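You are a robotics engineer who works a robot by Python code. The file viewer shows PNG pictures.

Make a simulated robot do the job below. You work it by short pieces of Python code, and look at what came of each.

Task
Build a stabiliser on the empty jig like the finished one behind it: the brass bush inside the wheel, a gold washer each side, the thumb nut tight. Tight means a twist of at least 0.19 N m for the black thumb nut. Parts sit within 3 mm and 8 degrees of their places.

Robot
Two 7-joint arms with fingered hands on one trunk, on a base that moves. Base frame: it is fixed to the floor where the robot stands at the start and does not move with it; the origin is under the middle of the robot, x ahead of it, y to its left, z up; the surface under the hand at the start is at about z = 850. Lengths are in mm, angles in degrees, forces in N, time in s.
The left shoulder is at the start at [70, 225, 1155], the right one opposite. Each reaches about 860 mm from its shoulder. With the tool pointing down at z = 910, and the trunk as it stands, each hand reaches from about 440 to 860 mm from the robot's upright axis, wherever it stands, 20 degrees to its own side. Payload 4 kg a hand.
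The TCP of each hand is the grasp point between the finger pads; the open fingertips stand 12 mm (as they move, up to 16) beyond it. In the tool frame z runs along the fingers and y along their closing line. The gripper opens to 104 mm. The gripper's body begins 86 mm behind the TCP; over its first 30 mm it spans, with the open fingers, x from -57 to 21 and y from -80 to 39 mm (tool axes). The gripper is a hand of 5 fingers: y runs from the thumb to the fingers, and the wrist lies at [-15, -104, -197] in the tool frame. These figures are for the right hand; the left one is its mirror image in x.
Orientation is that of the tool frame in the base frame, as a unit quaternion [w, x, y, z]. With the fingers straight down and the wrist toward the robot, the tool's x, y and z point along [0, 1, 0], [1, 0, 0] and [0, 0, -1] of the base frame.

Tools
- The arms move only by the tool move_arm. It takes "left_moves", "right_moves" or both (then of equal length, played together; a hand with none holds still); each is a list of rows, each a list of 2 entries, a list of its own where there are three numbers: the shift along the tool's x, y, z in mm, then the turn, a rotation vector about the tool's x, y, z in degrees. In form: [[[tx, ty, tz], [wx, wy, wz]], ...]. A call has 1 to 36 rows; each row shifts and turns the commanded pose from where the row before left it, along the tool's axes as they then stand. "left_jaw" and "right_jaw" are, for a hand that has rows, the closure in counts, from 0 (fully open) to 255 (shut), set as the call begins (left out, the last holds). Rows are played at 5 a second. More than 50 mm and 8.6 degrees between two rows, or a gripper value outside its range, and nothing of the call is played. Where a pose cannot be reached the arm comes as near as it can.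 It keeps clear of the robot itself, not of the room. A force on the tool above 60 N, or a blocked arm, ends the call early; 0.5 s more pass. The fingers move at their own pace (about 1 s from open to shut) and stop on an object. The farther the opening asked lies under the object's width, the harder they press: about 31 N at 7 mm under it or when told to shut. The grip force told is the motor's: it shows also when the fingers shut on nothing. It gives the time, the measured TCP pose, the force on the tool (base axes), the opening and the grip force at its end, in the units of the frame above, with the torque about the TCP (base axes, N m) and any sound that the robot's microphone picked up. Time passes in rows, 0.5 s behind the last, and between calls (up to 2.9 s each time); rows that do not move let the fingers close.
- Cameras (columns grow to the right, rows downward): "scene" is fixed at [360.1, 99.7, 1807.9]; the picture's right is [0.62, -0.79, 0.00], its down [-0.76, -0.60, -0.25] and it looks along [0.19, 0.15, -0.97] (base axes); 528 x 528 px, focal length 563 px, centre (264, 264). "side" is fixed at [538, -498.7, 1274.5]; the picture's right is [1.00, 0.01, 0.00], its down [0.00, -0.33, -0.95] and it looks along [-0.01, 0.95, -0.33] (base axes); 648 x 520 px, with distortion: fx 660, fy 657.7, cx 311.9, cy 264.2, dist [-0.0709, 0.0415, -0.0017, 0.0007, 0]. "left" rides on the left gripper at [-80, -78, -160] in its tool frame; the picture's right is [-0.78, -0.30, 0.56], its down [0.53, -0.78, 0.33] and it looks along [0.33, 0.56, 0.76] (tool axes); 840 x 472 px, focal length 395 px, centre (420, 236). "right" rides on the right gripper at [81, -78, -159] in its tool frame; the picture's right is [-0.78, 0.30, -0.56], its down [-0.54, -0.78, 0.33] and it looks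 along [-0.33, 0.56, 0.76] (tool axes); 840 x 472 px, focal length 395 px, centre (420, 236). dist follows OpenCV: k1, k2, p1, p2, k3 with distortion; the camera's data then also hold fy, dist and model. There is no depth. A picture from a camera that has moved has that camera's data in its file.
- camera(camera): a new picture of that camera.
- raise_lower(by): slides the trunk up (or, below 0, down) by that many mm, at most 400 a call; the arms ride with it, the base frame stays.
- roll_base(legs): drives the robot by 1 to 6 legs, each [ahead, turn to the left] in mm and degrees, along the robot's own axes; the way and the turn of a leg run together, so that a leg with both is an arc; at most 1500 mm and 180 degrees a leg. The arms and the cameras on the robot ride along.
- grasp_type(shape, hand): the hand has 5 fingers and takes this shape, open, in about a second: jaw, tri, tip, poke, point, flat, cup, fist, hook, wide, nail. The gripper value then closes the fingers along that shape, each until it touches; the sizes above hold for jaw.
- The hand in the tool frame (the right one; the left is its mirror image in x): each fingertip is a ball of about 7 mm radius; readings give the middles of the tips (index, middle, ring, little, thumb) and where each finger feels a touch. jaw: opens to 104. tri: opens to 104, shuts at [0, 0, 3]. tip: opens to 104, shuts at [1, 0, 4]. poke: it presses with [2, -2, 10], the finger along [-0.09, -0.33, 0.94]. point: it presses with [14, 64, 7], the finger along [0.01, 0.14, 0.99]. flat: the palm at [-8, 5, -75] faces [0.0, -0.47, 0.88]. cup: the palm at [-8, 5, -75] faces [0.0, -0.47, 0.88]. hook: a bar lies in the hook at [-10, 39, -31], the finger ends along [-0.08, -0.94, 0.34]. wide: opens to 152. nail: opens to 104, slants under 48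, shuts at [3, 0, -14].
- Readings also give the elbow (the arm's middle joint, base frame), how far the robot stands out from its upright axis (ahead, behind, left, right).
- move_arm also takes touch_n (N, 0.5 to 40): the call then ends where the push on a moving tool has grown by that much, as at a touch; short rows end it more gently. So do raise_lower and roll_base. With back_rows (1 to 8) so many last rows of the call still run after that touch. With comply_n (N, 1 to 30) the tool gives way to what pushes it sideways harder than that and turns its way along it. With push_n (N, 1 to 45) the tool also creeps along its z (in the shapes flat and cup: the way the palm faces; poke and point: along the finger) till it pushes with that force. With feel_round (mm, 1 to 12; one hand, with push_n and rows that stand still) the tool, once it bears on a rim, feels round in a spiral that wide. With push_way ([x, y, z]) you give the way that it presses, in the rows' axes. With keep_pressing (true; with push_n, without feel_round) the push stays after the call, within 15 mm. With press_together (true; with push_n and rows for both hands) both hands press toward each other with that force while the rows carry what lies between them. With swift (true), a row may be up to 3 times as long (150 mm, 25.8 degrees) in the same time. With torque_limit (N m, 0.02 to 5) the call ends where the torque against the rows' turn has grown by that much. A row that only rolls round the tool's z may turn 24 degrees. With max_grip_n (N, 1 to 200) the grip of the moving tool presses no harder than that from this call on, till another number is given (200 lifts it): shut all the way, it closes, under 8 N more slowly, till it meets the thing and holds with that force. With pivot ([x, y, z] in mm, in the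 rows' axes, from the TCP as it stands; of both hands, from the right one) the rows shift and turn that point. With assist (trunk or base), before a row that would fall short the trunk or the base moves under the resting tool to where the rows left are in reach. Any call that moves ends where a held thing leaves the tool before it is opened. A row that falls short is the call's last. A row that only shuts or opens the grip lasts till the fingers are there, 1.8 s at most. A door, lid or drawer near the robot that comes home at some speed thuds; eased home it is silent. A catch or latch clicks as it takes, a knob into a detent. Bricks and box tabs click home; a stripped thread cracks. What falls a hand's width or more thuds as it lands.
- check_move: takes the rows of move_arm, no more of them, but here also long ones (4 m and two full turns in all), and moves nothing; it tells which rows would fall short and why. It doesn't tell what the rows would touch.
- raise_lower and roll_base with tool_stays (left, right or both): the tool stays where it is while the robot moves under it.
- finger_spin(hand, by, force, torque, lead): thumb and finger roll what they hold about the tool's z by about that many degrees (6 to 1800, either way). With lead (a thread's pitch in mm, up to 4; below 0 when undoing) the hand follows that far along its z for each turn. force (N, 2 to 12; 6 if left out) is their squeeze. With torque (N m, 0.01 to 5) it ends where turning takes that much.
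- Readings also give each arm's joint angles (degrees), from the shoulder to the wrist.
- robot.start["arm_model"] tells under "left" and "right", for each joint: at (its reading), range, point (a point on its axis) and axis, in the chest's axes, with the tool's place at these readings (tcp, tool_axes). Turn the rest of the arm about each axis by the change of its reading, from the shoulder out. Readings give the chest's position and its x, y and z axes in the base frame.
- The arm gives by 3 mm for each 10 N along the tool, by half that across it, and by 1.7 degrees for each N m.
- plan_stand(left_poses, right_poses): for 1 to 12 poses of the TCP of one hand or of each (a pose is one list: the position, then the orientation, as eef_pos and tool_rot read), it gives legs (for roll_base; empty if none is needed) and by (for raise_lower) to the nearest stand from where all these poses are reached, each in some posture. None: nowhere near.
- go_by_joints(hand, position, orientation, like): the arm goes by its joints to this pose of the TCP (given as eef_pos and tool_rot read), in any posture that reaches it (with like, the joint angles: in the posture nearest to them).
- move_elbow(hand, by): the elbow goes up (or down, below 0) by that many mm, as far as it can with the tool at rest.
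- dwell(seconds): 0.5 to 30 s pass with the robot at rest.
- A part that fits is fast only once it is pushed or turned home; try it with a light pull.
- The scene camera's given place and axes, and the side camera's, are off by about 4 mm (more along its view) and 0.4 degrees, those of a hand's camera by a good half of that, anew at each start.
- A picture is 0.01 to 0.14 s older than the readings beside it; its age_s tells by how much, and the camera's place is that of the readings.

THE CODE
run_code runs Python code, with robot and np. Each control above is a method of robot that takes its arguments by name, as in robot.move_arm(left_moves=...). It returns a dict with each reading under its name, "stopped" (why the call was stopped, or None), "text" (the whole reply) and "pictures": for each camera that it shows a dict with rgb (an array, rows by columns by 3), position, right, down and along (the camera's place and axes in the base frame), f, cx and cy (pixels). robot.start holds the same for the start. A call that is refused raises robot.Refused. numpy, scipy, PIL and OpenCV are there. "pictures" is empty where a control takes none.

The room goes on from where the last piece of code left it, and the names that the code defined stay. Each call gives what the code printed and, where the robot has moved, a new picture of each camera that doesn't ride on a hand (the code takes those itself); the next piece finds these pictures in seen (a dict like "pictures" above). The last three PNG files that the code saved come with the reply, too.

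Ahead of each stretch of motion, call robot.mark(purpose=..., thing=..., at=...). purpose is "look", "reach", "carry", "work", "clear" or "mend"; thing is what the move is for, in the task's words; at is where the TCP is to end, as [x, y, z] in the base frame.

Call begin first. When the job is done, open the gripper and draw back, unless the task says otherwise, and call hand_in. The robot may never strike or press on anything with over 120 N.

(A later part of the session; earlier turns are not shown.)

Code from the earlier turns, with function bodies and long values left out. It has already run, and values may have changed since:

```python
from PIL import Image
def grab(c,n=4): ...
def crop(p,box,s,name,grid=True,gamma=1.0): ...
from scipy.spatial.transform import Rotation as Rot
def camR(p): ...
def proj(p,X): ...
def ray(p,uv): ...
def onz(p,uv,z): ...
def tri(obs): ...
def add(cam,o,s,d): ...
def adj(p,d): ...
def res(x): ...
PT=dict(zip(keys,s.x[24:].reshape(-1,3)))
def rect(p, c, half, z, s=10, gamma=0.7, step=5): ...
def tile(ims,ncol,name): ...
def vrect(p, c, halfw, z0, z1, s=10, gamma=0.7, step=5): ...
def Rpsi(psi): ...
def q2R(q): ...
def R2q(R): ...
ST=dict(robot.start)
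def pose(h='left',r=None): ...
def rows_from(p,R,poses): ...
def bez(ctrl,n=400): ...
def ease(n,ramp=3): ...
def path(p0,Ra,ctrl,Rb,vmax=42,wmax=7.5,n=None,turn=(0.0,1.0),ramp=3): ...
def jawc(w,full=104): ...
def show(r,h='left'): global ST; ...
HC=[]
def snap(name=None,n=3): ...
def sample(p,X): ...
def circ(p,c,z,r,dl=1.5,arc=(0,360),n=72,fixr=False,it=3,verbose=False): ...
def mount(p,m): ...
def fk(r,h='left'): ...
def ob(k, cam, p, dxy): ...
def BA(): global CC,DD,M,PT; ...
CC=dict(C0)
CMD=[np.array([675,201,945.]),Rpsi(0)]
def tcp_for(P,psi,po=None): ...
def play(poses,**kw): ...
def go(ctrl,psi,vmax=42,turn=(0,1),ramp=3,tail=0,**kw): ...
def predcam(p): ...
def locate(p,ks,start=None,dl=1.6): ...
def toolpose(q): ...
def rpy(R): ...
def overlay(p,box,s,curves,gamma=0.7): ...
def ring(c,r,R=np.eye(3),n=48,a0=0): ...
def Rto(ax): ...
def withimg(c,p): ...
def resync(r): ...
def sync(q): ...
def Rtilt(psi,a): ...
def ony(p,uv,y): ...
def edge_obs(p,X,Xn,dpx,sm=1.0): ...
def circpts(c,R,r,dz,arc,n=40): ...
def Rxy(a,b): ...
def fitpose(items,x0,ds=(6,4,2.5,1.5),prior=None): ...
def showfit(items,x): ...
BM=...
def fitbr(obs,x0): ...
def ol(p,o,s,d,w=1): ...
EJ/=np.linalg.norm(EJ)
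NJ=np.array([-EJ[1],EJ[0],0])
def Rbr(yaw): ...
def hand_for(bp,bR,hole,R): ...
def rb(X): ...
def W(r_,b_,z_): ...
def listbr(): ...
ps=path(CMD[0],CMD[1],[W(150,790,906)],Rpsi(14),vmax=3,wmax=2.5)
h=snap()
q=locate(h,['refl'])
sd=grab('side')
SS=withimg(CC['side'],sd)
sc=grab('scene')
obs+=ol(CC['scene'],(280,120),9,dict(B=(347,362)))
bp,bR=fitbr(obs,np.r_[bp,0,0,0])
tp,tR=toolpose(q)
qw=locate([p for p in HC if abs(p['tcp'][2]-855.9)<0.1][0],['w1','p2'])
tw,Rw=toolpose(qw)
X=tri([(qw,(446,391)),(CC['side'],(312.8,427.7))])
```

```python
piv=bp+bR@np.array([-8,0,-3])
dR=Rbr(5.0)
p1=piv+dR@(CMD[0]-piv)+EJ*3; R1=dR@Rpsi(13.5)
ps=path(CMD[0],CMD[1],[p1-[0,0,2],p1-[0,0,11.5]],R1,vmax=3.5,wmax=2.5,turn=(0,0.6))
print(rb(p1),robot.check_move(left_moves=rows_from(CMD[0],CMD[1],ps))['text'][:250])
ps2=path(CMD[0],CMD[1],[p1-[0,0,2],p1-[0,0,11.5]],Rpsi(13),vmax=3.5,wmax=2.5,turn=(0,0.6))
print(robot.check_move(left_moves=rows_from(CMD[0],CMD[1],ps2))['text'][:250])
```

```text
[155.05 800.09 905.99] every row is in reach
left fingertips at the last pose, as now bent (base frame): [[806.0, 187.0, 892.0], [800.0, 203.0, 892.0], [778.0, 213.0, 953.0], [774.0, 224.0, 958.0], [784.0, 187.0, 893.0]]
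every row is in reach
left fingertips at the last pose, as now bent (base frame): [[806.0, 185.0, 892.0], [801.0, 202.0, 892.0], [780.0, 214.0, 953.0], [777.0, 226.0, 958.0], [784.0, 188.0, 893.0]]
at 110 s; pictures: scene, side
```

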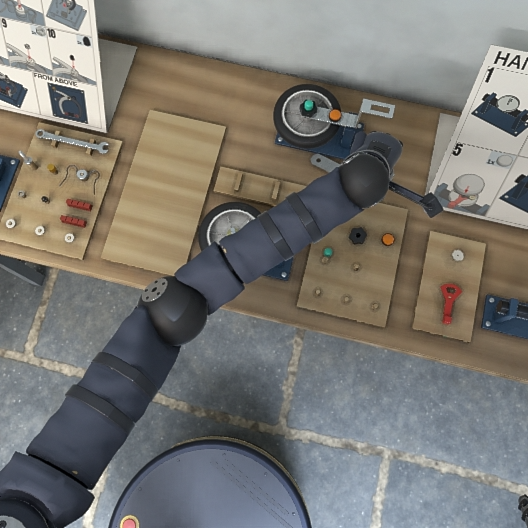

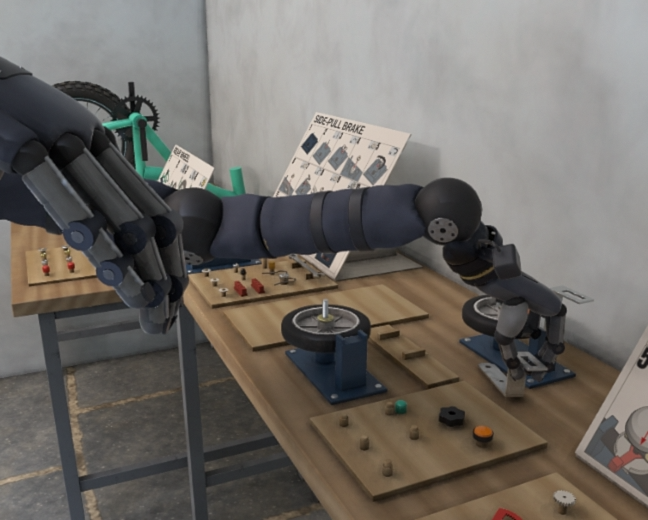

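```python
ps=path(CMD[0],CMD[1],[p1-[0,0,2],p1-[0,0,11.5]],Rpsi(16),vmax=3.5,wmax=2.5,turn=(0,0.6))
r=play(ps)
h=snap(); q=locate(h,['refl']); sync(q)
sd=grab('side'); SS=withimg(CC['side'],sd); sc=grab('scene')
crop(h,(320,180,560,420),5,'a.png',gamma=0.6)
crop(sd,(440,310,580,420),9,'b.png',gamma=0.7)
crop(sc,(280,100,410,210),9,'c.png',gamma=0.7)
```

```text
t 111.8 stop None | pos [795.  189.9 894.7] rpy [-0.48 -0.51 15.12] F [-0.5, 0.0, 0.6] T [-0.02, 0.02, -0.01] w 9.4 gf 0.4
    left_fingertips: [[-8.8, 11.1, 3.6], [8.8, 9.3, 3.5], [24.8, -6.2, -56.5], [36.6, -7.7, -62.5], [-1.5, -12.3, 2.5]]
    left_touch: [-, -, -, -, [-0.9, -10.3, -12.1]]
    left joints allow a turn about the tool's z of: [40.0, -20.0]
   cmd [792.04 191.98 894.49] fk [793.   189.95 895.4 ]
   refl [0.51 0.51] 0.02;
  d [-0.49 -0.49 -0.01 -0.01  0.01  0.  ] res 0.01270533650415473 tcp [789.31 193.19 895.94] cmd [792.04 191.98 894.49]
   sync [ 0.16 -0.44  1.41] [-0.5  -0.49 15.3 ]
at 112 s; pictures: scene, side, a.png, b.png, c.png
```

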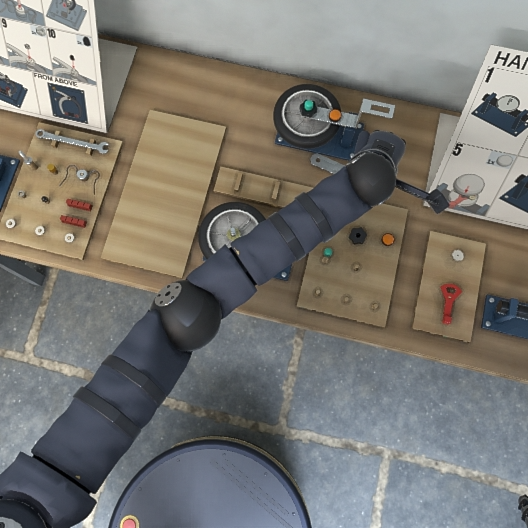

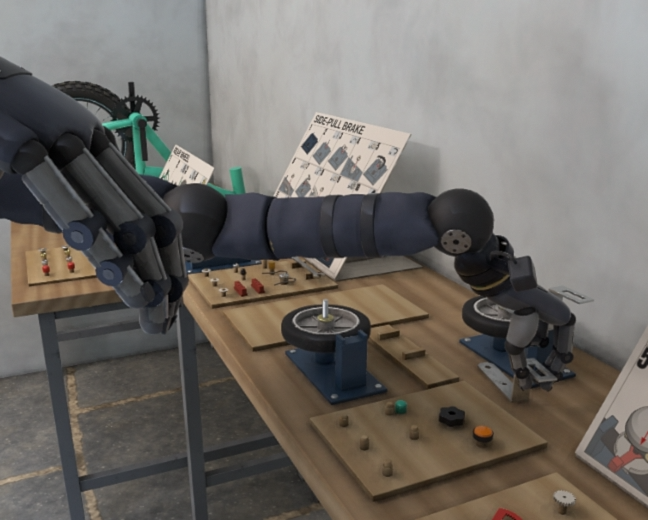

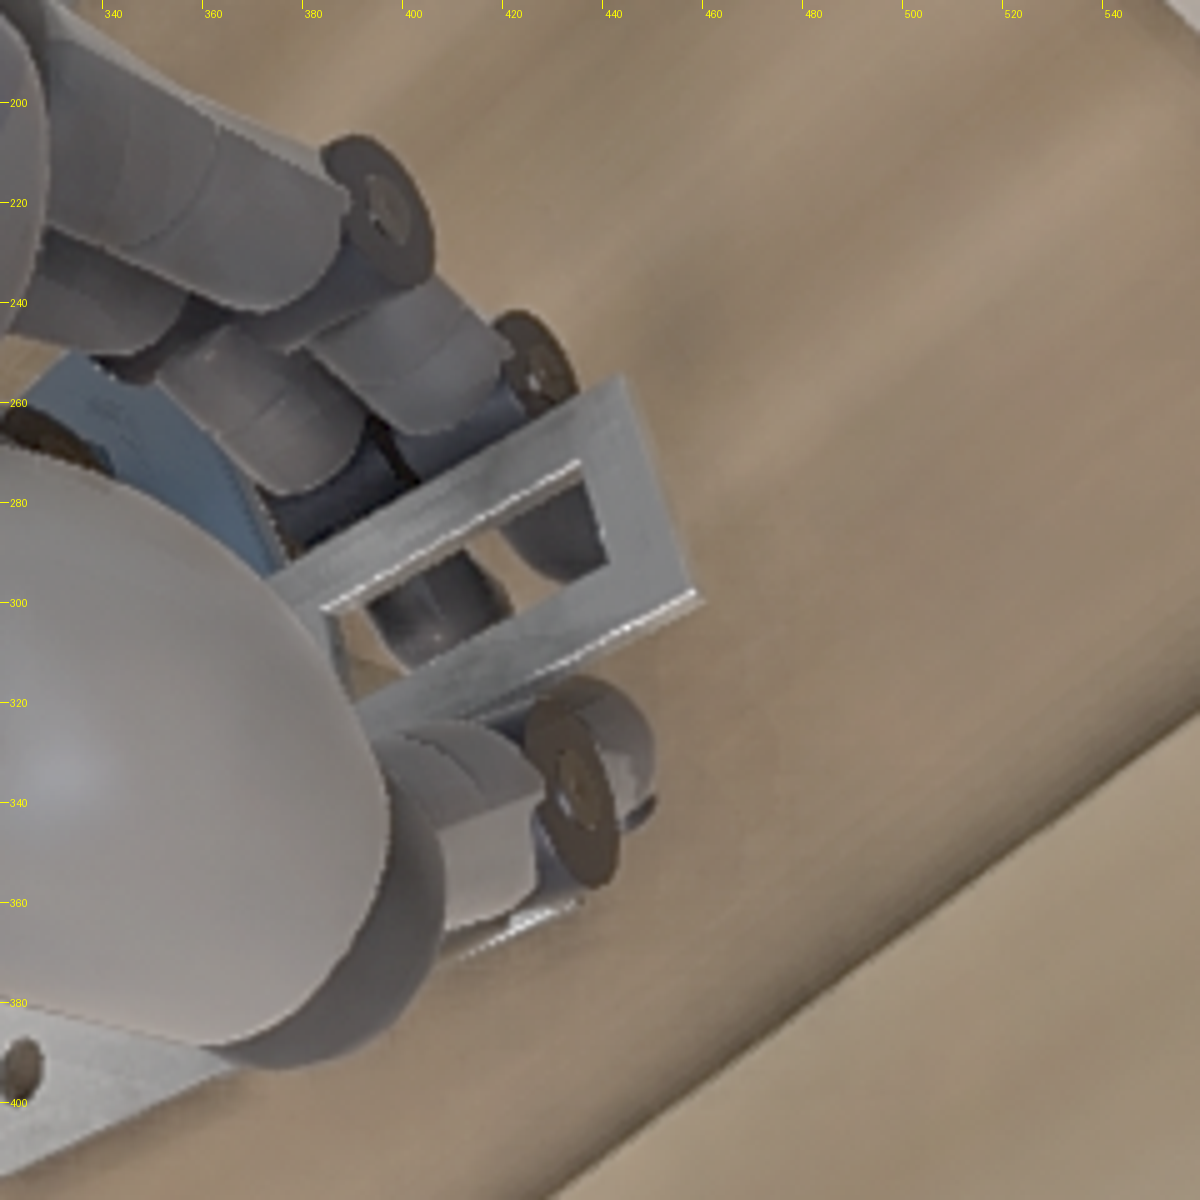

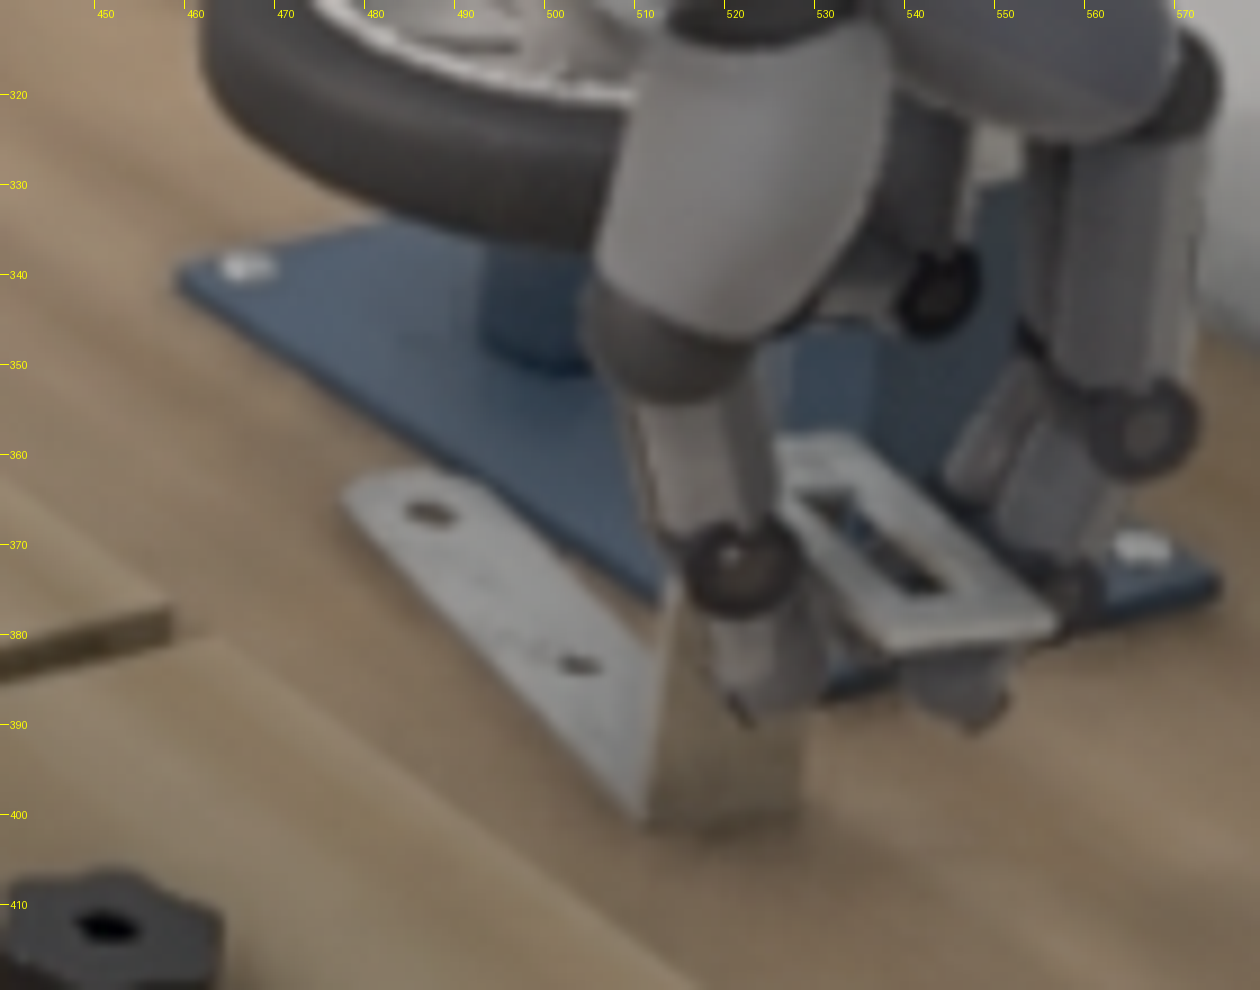

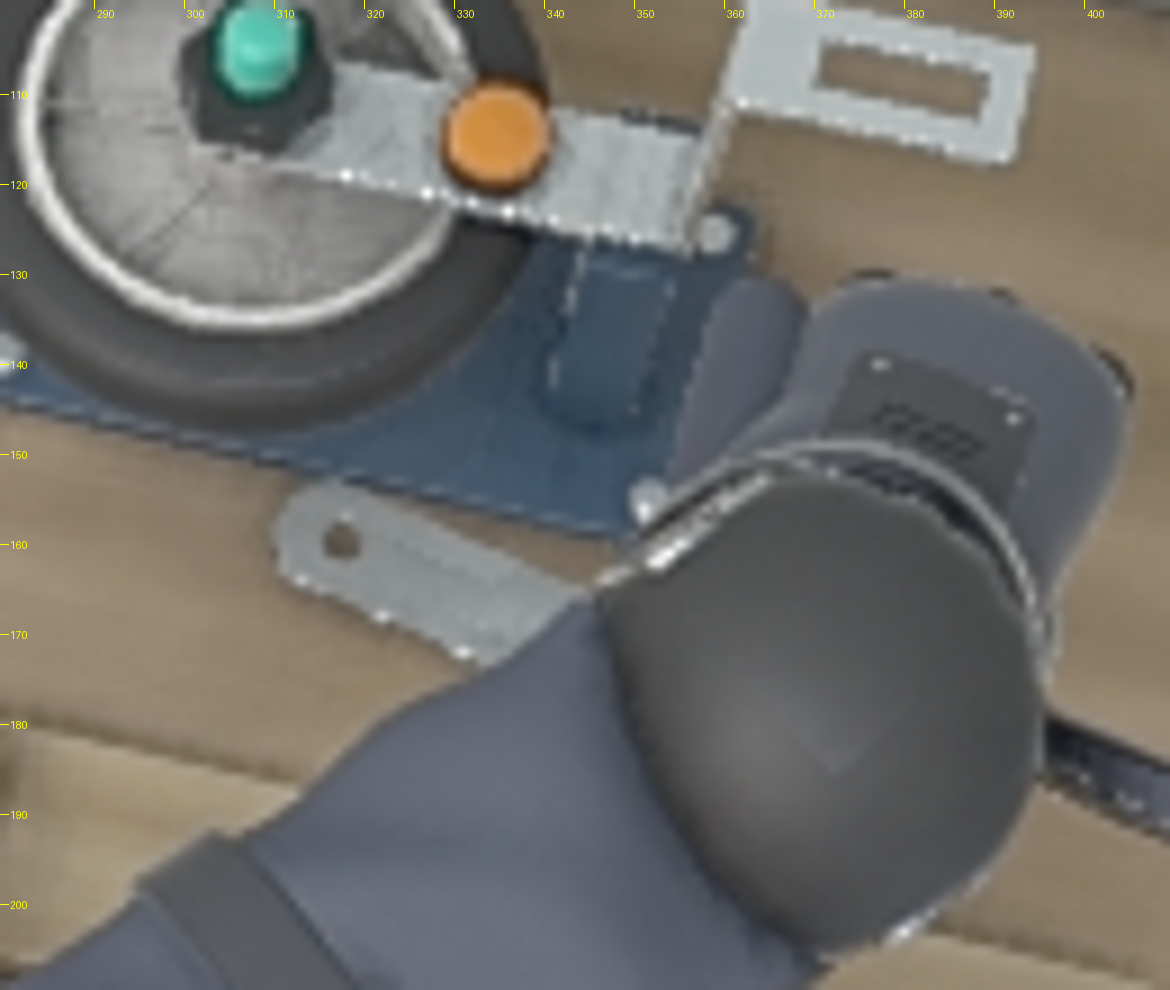

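```python
obs=ol(q,(320,180),5,dict(tBR=(620,372),tFR=(696,594),sBR=(580,461),sFR=(609,562),sBL=(322,608),S=(22,1068)))
obs+=ol(SS,(440,310),9,dict(B=(432,513),S=(580,664),tBR=(1057,620),tFR=(890,635),tBL=(850,433),lF=(642,830),lB=(800,822)))
obs+=ol(CC['scene'],(280,100),9,dict(B=(341,541)))
bp,bR=fitbr(obs,np.r_[bp,0,0,0])
tp,tR=toolpose(q); listbr(); print(rb(tp))
p0=CMD[0].copy()
r=play([(p0-NJ*1,CMD[1])]*2,left_jaw=jawc(40))
p0=CMD[0].copy()
r=go([p0+[0,0,14]-NJ*2,p0+[0,0,36]-NJ*4,W(120,770,935),W(103,760,925)],12,vmax=14)
r=show(robot.grasp_type(shape='nail',hand='left'))
h=snap(); q=locate(h,['refl','nut']); sync(q)
sd=grab('side'); SS=withimg(CC['side'],sd); sc=grab('scene')
Image.fromarray(h['rgb']).resize((1680,944),Image.BICUBIC).save('a.png')
crop(sd,(440,310,580,420),9,'b.png',gamma=0.7)
```

```text
hole [767.76 304.12 851.06] yaw,pitch,roll [-77.49   0.79  -1.95] res [  0.4  -0.5  -0.6  -1.7   0.1   0.2   0.    0.8  -0.1   0.4  50.7 -26.4  -0.4  -1.2  -0.4  -0.6  -0.4   0.1   0.1   0.   -0.5  -0.1  -0.4   0.4
  -1.1  -0.3  -0.5  -0.7]
B r,b,z [ 42.98 824.68 851.06] tool [115.44   5.75  43.89]
S r,b,z [ 89.91 814.63 850.4 ] tool [67.5   3.41 44.95]
tBL r,b,z [131.71 819.49 905.43] tool [26.55 15.43 -9.63]
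tFL r,b,z [126.87 796.82 906.22] tool [ 27.66  -7.73 -10.63]
tBR r,b,z [183.14 808.48 904.71] tool [-25.98  12.86  -8.48]
tFR r,b,z [178.3  785.81 905.5 ] tool [-24.86 -10.29  -9.47]
lF r,b,z [128.49 794.42 847.22] tool [ 26.19 -10.34  48.37]
lB r,b,z [133.33 817.09 846.43] tool [25.08 12.81 49.37]
nose r,b,z [ 31.18 827.1  848.23] tool [127.49   6.21  46.63]
noseF r,b,z [ 35.61 814.3  848.53] tool [121.06  -5.71  46.28]
com r,b,z [110.83 810.82 869.1 ] tool [46.07  3.18 26.43]
tab r,b,z [156.53 802.26 903.45] tool [-0.71  2.41 -7.52]
[155.52 800.05 895.9 ]
t 112.7 stop None | pos [791.7 190.6 894.2] rpy [-0.48 -0.51 15.12] F [-0.4, -0.4, -0.3] T [0.0, 0.02, 0.0] w 37.0 gf 0.0
    left_fingertips: [[-9.5, 26.7, 4.2], [9.0, 26.9, 3.8], [25.1, -7.6, -55.0], [35.4, -7.9, -62.4], [-0.2, -26.9, 2.2]]
    left joints allow a turn about the tool's z of: [40.0, -20.0]
   cmd [791.29 191.12 895.9 ] fk [791.35 189.89 894.24]
t 115.2 stop None | pos [735.2 223.1 923.3] rpy [-0.42 -0.93 11.36] F [-0.2, 0.2, 0.2] T [0.0, -0.01, -0.01] w 38.8 gf 0.0
    left_fingertips: [[-9.5, 26.7, 4.2], [9.0, 26.9, 3.8], [25.1, -7.6, -55.0], [35.4, -7.9, -62.4], [0.2, -27.8, 2.6]]
    left joints allow a turn about the tool's z of: [70.0, -70.0]
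   cmd [733.93 222.63 925.  ] fk [734.38 222.09 923.38]
t 116.1 stop None | pos [735.4 223.1 923. ] rpy [-0.49 -0.85 11.45] F [1.0, 0.3, -0.5] T [0.0, 0.03, -0.02] w 102.5 gf 0.0
    left_fingertips: [[-0.8, 57.8, 3.5], [8.2, -3.8, -42.9], [25.1, -7.6, -55.0], [35.4, -7.9, -62.4], [-0.2, -58.7, 2.1]]
   refl [ 1.18 -0.09] 0.05;   nut [1.01 0.13] 0.07;
  d [-0.91  0.01 -0.79  0.    0.01 -0.  ] res 0.10868852855736578 tcp [730.38 224.81 923.04] cmd [733.93 222.63 925.  ]
   sync [ 0.09  0.83 -1.34] [-0.42 -0.86 11.37]
at 116 s; pictures: scene, side, a.png, b.png
```

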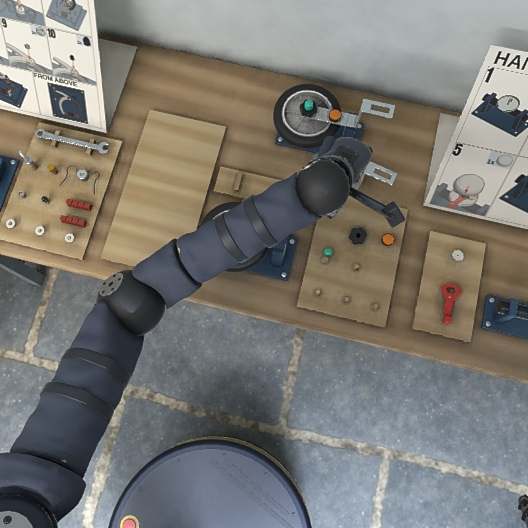

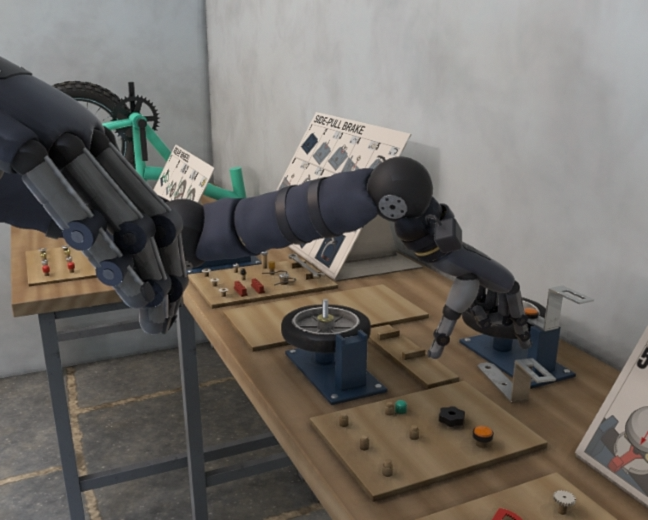

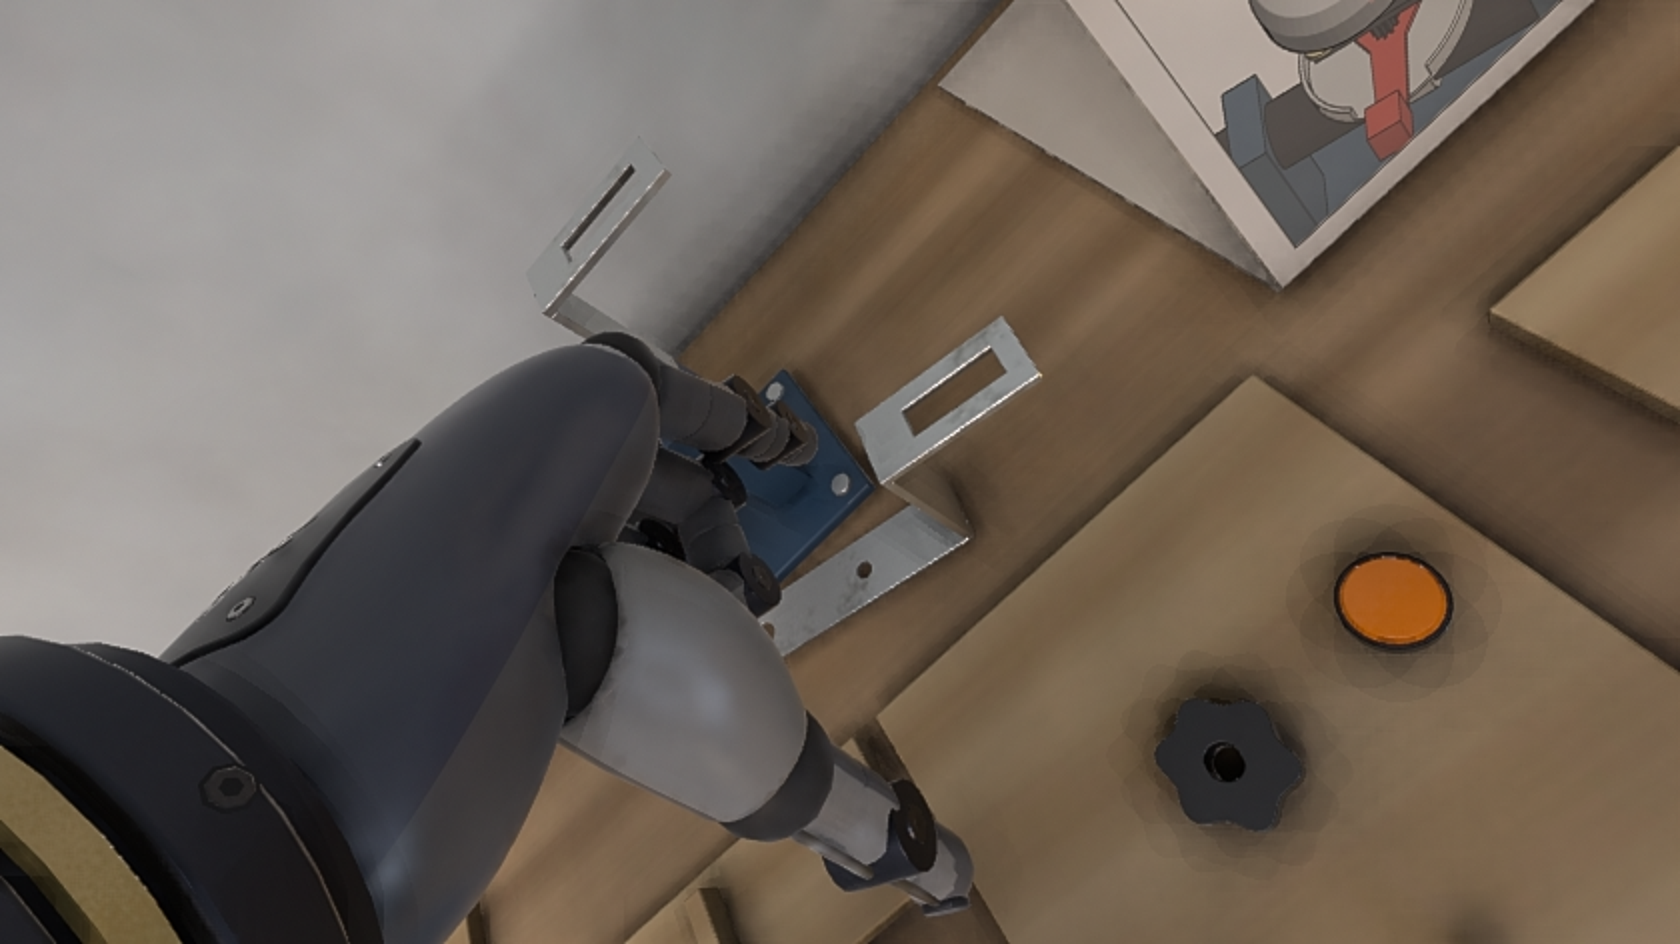

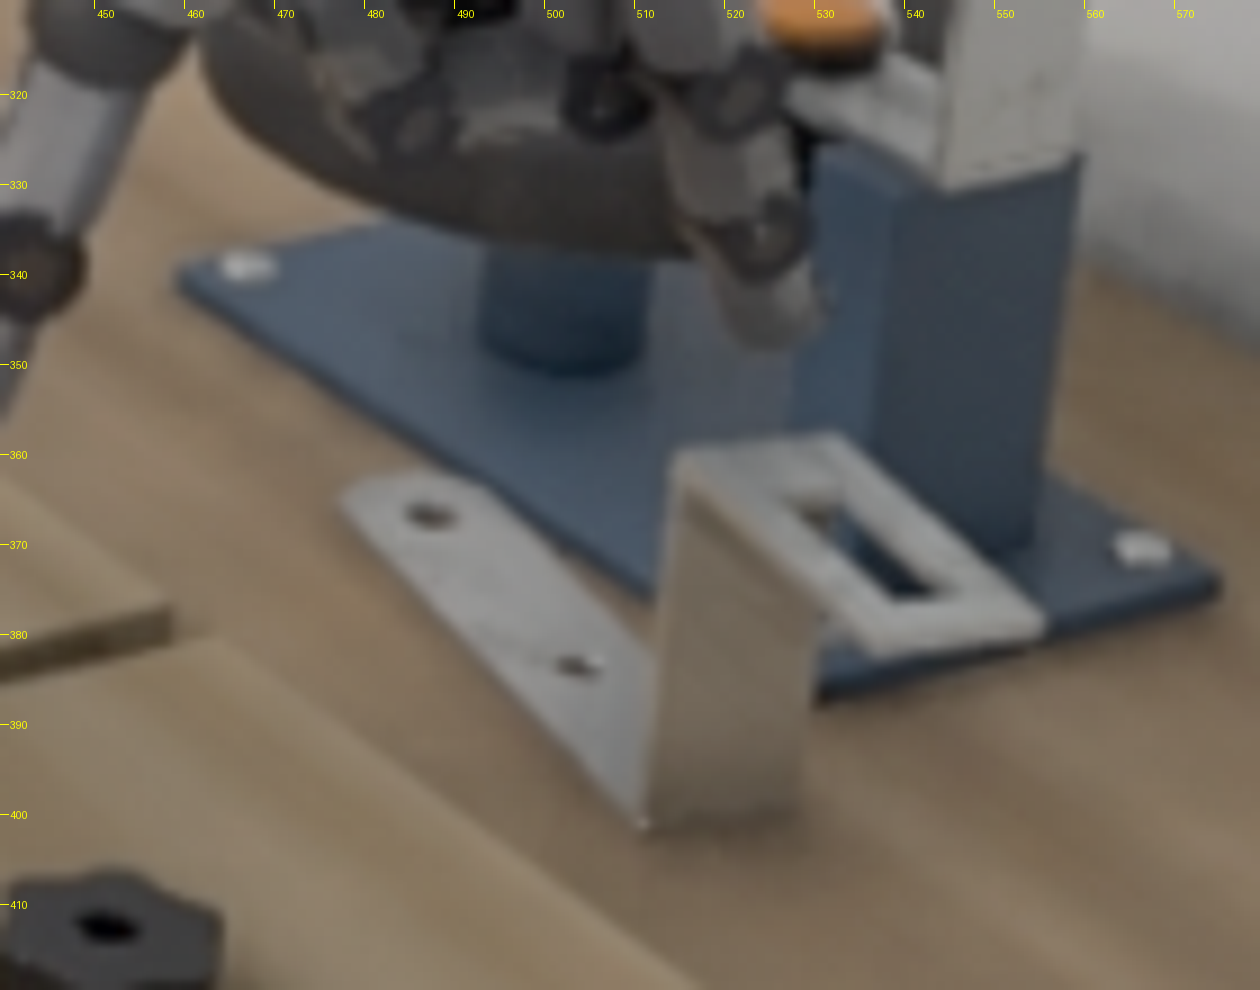

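```python
obs=ol(q,(0,0),2,dict(tBR=(1002,317),tFR=(1040,374),tBL=(855,424),tFL=(881,484),S=(864,569)))
obs+=ol(SS,(440,310),9,dict(B=(431,515),S=(577,666),tBR=(1046,620),tFR=(875,637),tBL=(840,434),tFL=(678,452),lF=(643,830)))
bp,bR=fitbr(obs,np.r_[bp,0,0,-11])
yaw=Rot.from_matrix(bR).as_euler('ZYX',degrees=True)[0]
PIN=bp+bR@np.array([67.5,0,0]); print(PIN,rb(PIN),yaw+90)
PS=yaw+90
g=tcp_for([*PIN[:2],852.5],PS,np.array([-2.6,-0.6,-2.0]))
ty=Rpsi(PS)[:,1]
robot.mark(purpose='mend',thing='bracket',at=list(np.round(g)))
ps=path(CMD[0],CMD[1],[g-ty*48+[0,0,50],g-ty*35+[0,0,17],g-ty*2+[0,0,14],g],Rpsi(PS),vmax=11)
print([np.round(rb(p)).tolist() for p,R in ps]); print(robot.check_move(left_moves=rows_from(CMD[0],CMD[1],ps))['text'][:200])
```

```text
hole [767.78 302.81 849.79] yaw,pitch,roll [-77.46   0.09   0.44] res [ 0.1 -0.2 -0.2  0.  -0.1 -0.3 -0.1 -0.5 -0.1  0.1 -0.1 -0.1  0.2  0.1 -0.7 -0.1  0.1  0.3 -1.   0.  -0.3  0.1 -0.1  1.5]
[782.43 236.92 849.69] [110.19 810.06 849.69] 12.542864908947365
[[102.0, 761.0, 922.0], [101.0, 762.0, 916.0], [100.0, 764.0, 908.0], [99.0, 767.0, 898.0], [99.0, 771.0, 888.0], [100.0, 777.0, 880.0], [102.0, 784.0, 873.0], [104.0, 793.0, 868.0], [106.0, 802.0, 863.0], [107.0, 809.0, 857.0], [108.0, 811.0, 853.0], [108.0, 811.0, 850.0]]
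every row is in reach
left fingertips at the last pose, as now bent (base frame): [[841.0, 248.0, 848.0], [778.0, 246.0, 893.0], [772.0, 261.0, 905.0], [769.0, 272.0, 912.0], [727.0, 226.0, 848.0]]
at 116 s; pictures: scene, side
```

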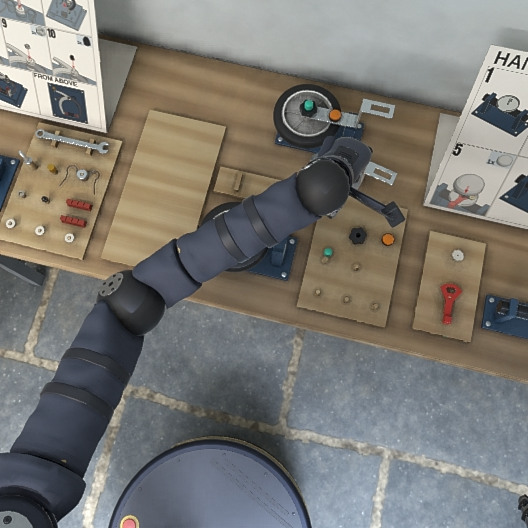

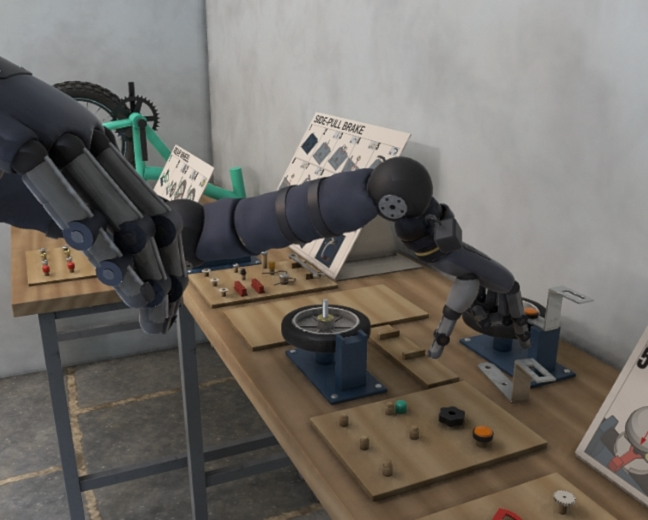

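```python
t0=np.array([674.62,199.67,945.12])
for nm,uv,y in (('index MCP',(469.2,276.7),197),('index MCP top',(472,269),197),('index PIP',(485.8,310.8),190),('middle PIP',(464.2,314.2),202),('middle DIP',(440,313),202)):
    X=ony(CC['side'],uv,y); print(nm,Rpsi(0).T@(X-t0))
t1=np.array([792.2,191.54,895.9]); R1=Rpsi(15.3)
for nm,uv in (('ring',(875,272)),('middle',(1000,290)),('index',(1120,365)),('little tip of bulge',(755,280)),('left side',(690,400)),('left side2',(712,300))):
    print(nm,[ (R1.T@(onz(CC['scene'],np.array(uv)/9+(280,100),t1[2]+dz)-t1)).round(0).tolist() for dz in (70,90)])
print('model hub',rb(PT['mcap']))
```

```text
index MCP [ -2.67  31.49 -75.22]
index MCP top [ -2.67  33.92 -84.45]
index PIP [ -9.67  52.03 -36.45]
middle PIP [  2.33  30.59 -27.01]
middle DIP [  2.33   2.43 -28.47]
ring [[33.0, 40.0, -70.0], [33.0, 28.0, -90.0]]
middle [[11.0, 45.0, -70.0], [11.0, 34.0, -90.0]]
index [[-14.0, 40.0, -70.0], [-13.0, 28.0, -90.0]]
little tip of bulge [[53.0, 30.0, -70.0], [52.0, 18.0, -90.0]]
left side [[55.0, 2.0, -70.0], [55.0, -8.0, -90.0]]
left side2 [[59.0, 23.0, -70.0], [58.0, 12.0, -90.0]]
model hub [  7.88 876.71 945.47]
at 116 s; pictures: none, as the robot has not moved
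```

```python
Rg=Rpsi(PS+2.5)@Rot.from_euler('y',5,degrees=True).as_matrix()
g=np.r_[PIN[:2],852.5]-Rg@np.array([-2.6,-0.6,-2.0])
ps=path(CMD[0],CMD[1],[g-ty*48+[0,0,50],g-ty*35+[0,0,17],g-ty*2+[0,0,14],g],Rg,vmax=11,turn=(0,0.6))
r=play(ps,left_jaw=jawc(29),touch_n=4)
h=snap(); q=locate(h,['refl']); 
sd=grab('side'); SS=withimg(CC['side'],sd); sc=grab('scene')
crop(h,(320,160,560,400),5,'a.png',gamma=0.6)
crop(sd,(440,310,580,420),9,'b.png',gamma=0.7)
crop(sc,(280,90,410,200),9,'c.png',gamma=0.7)
```

```text
t 120.5 stop None | pos [784.3 238.5 851.1] rpy [ 4.41 -0.64 14.45] F [-0.3, 0.1, -0.3] T [0.0, 0.03, -0.01] w 29.5 gf 0.1
    left_fingertips: [[-0.9, 21.8, -14.7], [9.2, -3.9, -48.0], [25.5, -7.1, -55.8], [37.0, -7.6, -61.9], [-2.5, -22.3, -14.5]]
    left joints allow a turn about the tool's z of: [40.0, -20.0]
   cmd [782.3  239.74 850.73] fk [784.11 237.44 850.28]
   refl [-0.01  1.09] 0.01;
  d [ 0.02 -1.06  0.07 -0.01 -0.    0.  ] res 0.00987987277449065 tcp [780.06 239.22 851.16] cmd [782.3  239.74 850.73]
at 120 s; pictures: scene, side, a.png, b.png, c.png
```

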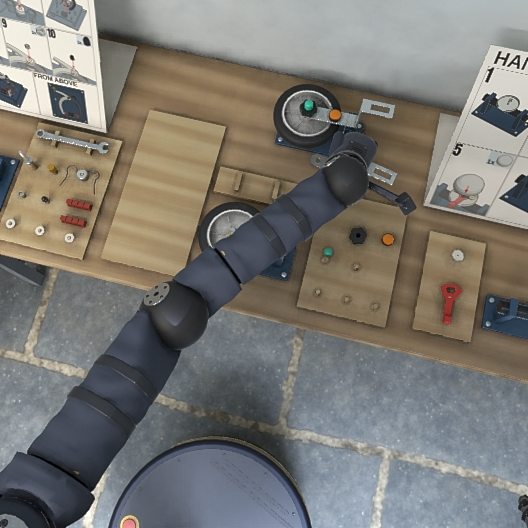

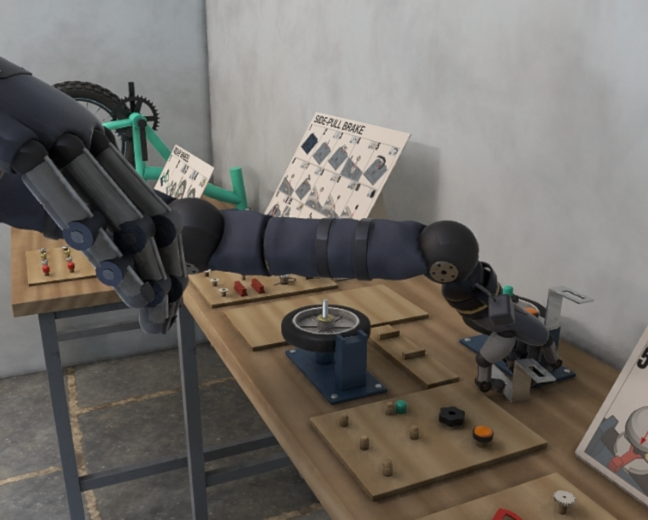

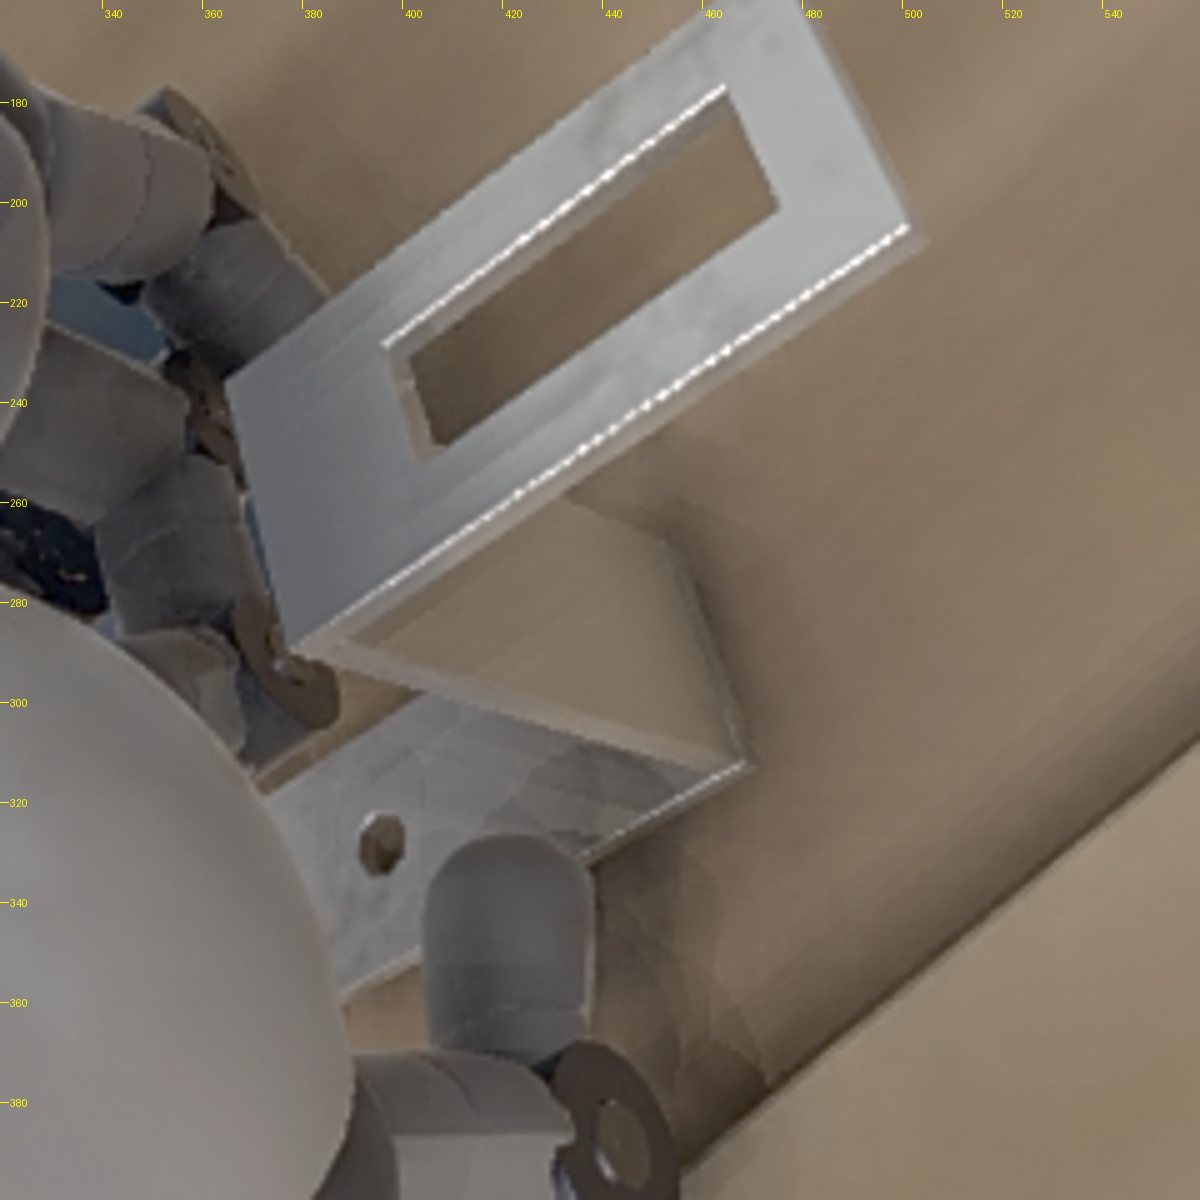

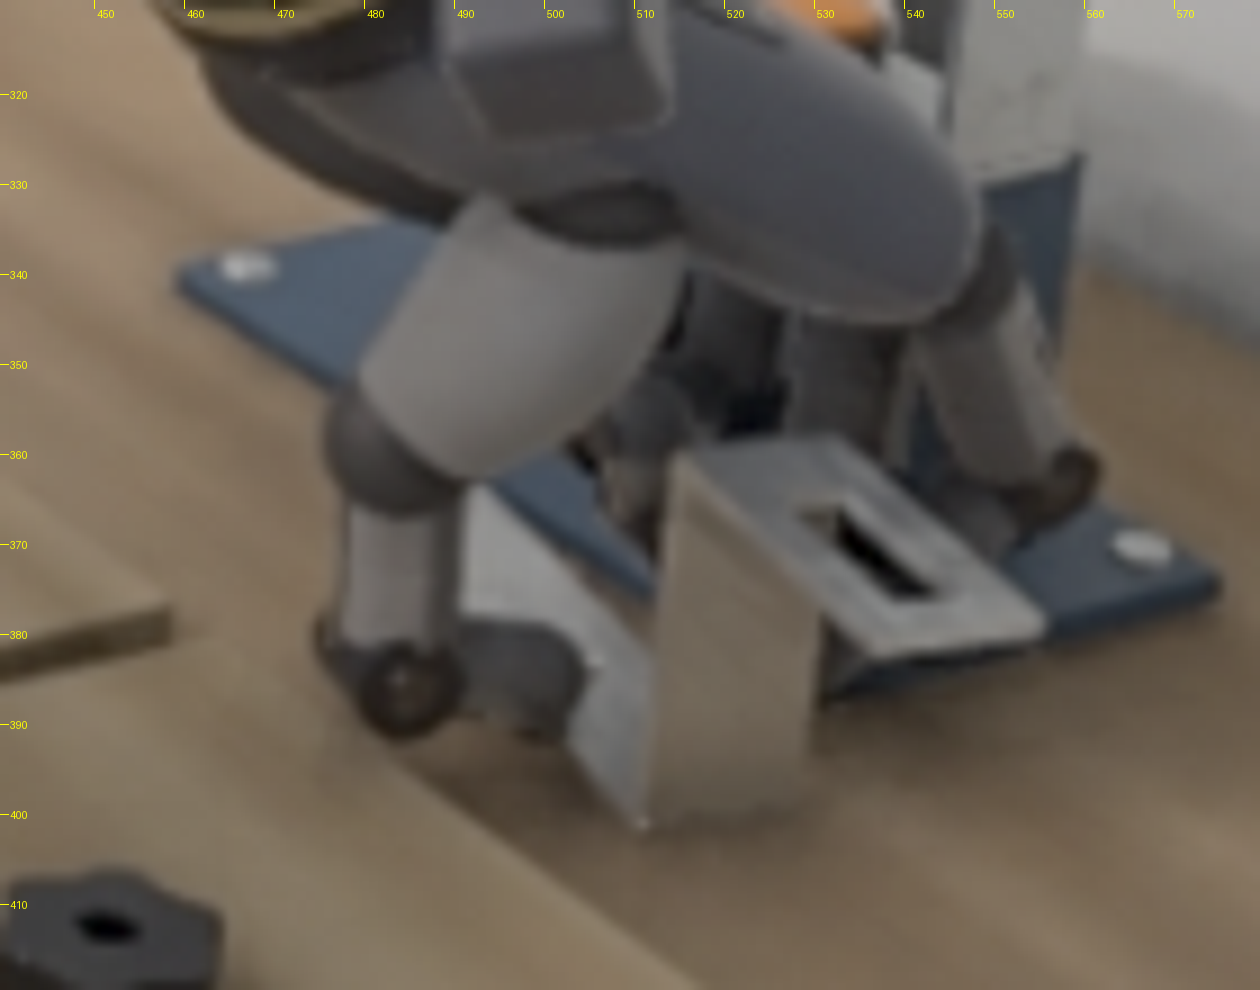

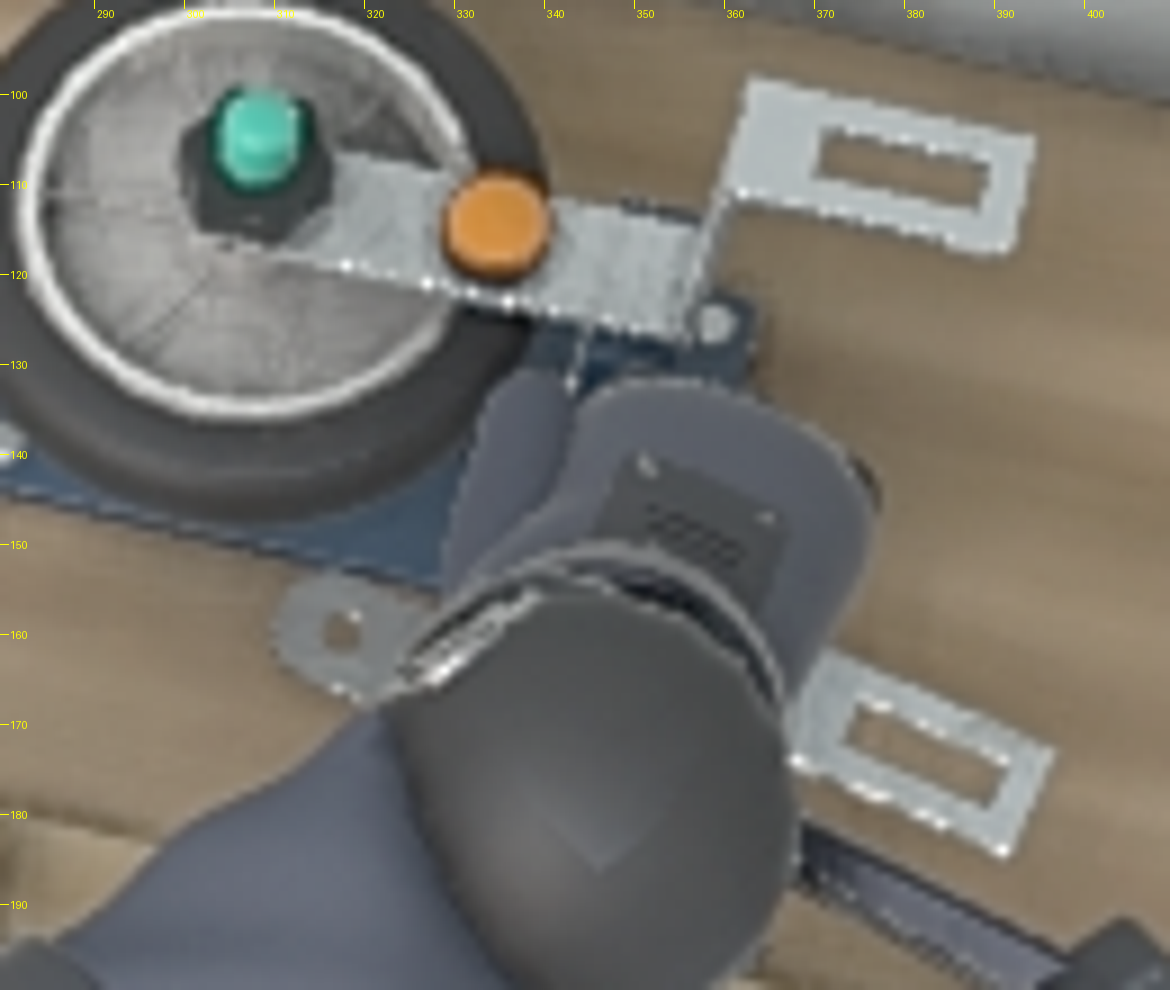

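```python
h=snap(); sd=grab('side'); sc=grab('scene')
Image.fromarray(h['rgb']).resize((1680,944),Image.BICUBIC).save('h.png')
Image.fromarray(sd['rgb']).resize((1296,1040),Image.BICUBIC).save('sd.png')
Image.fromarray(sc['rgb']).resize((1056,1056),Image.BICUBIC).save('sc.png')
print(ST['text'])
```

```text
(ctrl, psi, vmax=42, turn=(0, 1), ramp=3, tail=0, **kw)
t: 120.5
left_eef_pos: [784.3, 238.5, 851.1]
left_tool_rot: [-0.027, 0.612, 0.79, 0.028]
left_force: [-0.3, 0.1, -0.3]
left_ft_torque: [0.0, 0.03, -0.01]
left_grip_width: 29.5
left_grip_force: 0.1
left_shape: nail
left_fingertips: [[-0.9, 21.8, -14.7], [9.2, -3.9, -48.0], [25.5, -7.1, -55.8], [37.0, -7.6, -61.9], [-2.5, -22.3, -14.5]]
left_joint angles: [68.1, 11.5, -46.6, 35.8, 23.2, -62.2, 33.0]
left_elbow: [377.8, 275.9, 1047.1]
right_eef_pos: [398.5, -190.6, 1151.7]
right_tool_rot: [0.0, 0.707, 0.707, 0.0]
right_force: [-0.2, 0.7, 0.0]
right_ft_torque: [-0.03, 0.01, 0.01]
right_grip_width: 103.8
right_grip_force: 0.0
right_shape: jaw
right_fingertips: [[6.4, 57.8, 2.4], [-11.4, 59.3, 4.3], [-27.6, 59.3, 0.1], [-42.1, 56.8, -18.8], [0.0, -59.0, 2.0]]
right_joint angles: [111.1, 56.7, -68.1, 132.1, -90.8, 102.1, -106.4]
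right_elbow: [251.4, -491.4, 1233.2]
left joints allow a turn about the tool's z of: [40.0, -20.0]
trunk travel left (down, up): [-651.0, 289.0]
robot x, y, heading: [-1.7, 1.5, -0.0]
stands out: [849.0, 270.0, 352.0, 562.0]
chest position: [-0.2, -0.6, 1155.8]
chest axes: [[1.0, 0.0, -0.0001], [0.0, 1.0, 0.0001], [0.0001, -0.0001, 1.0]]
at 120 s; pictures: h.png, sd.png, sc.png
```

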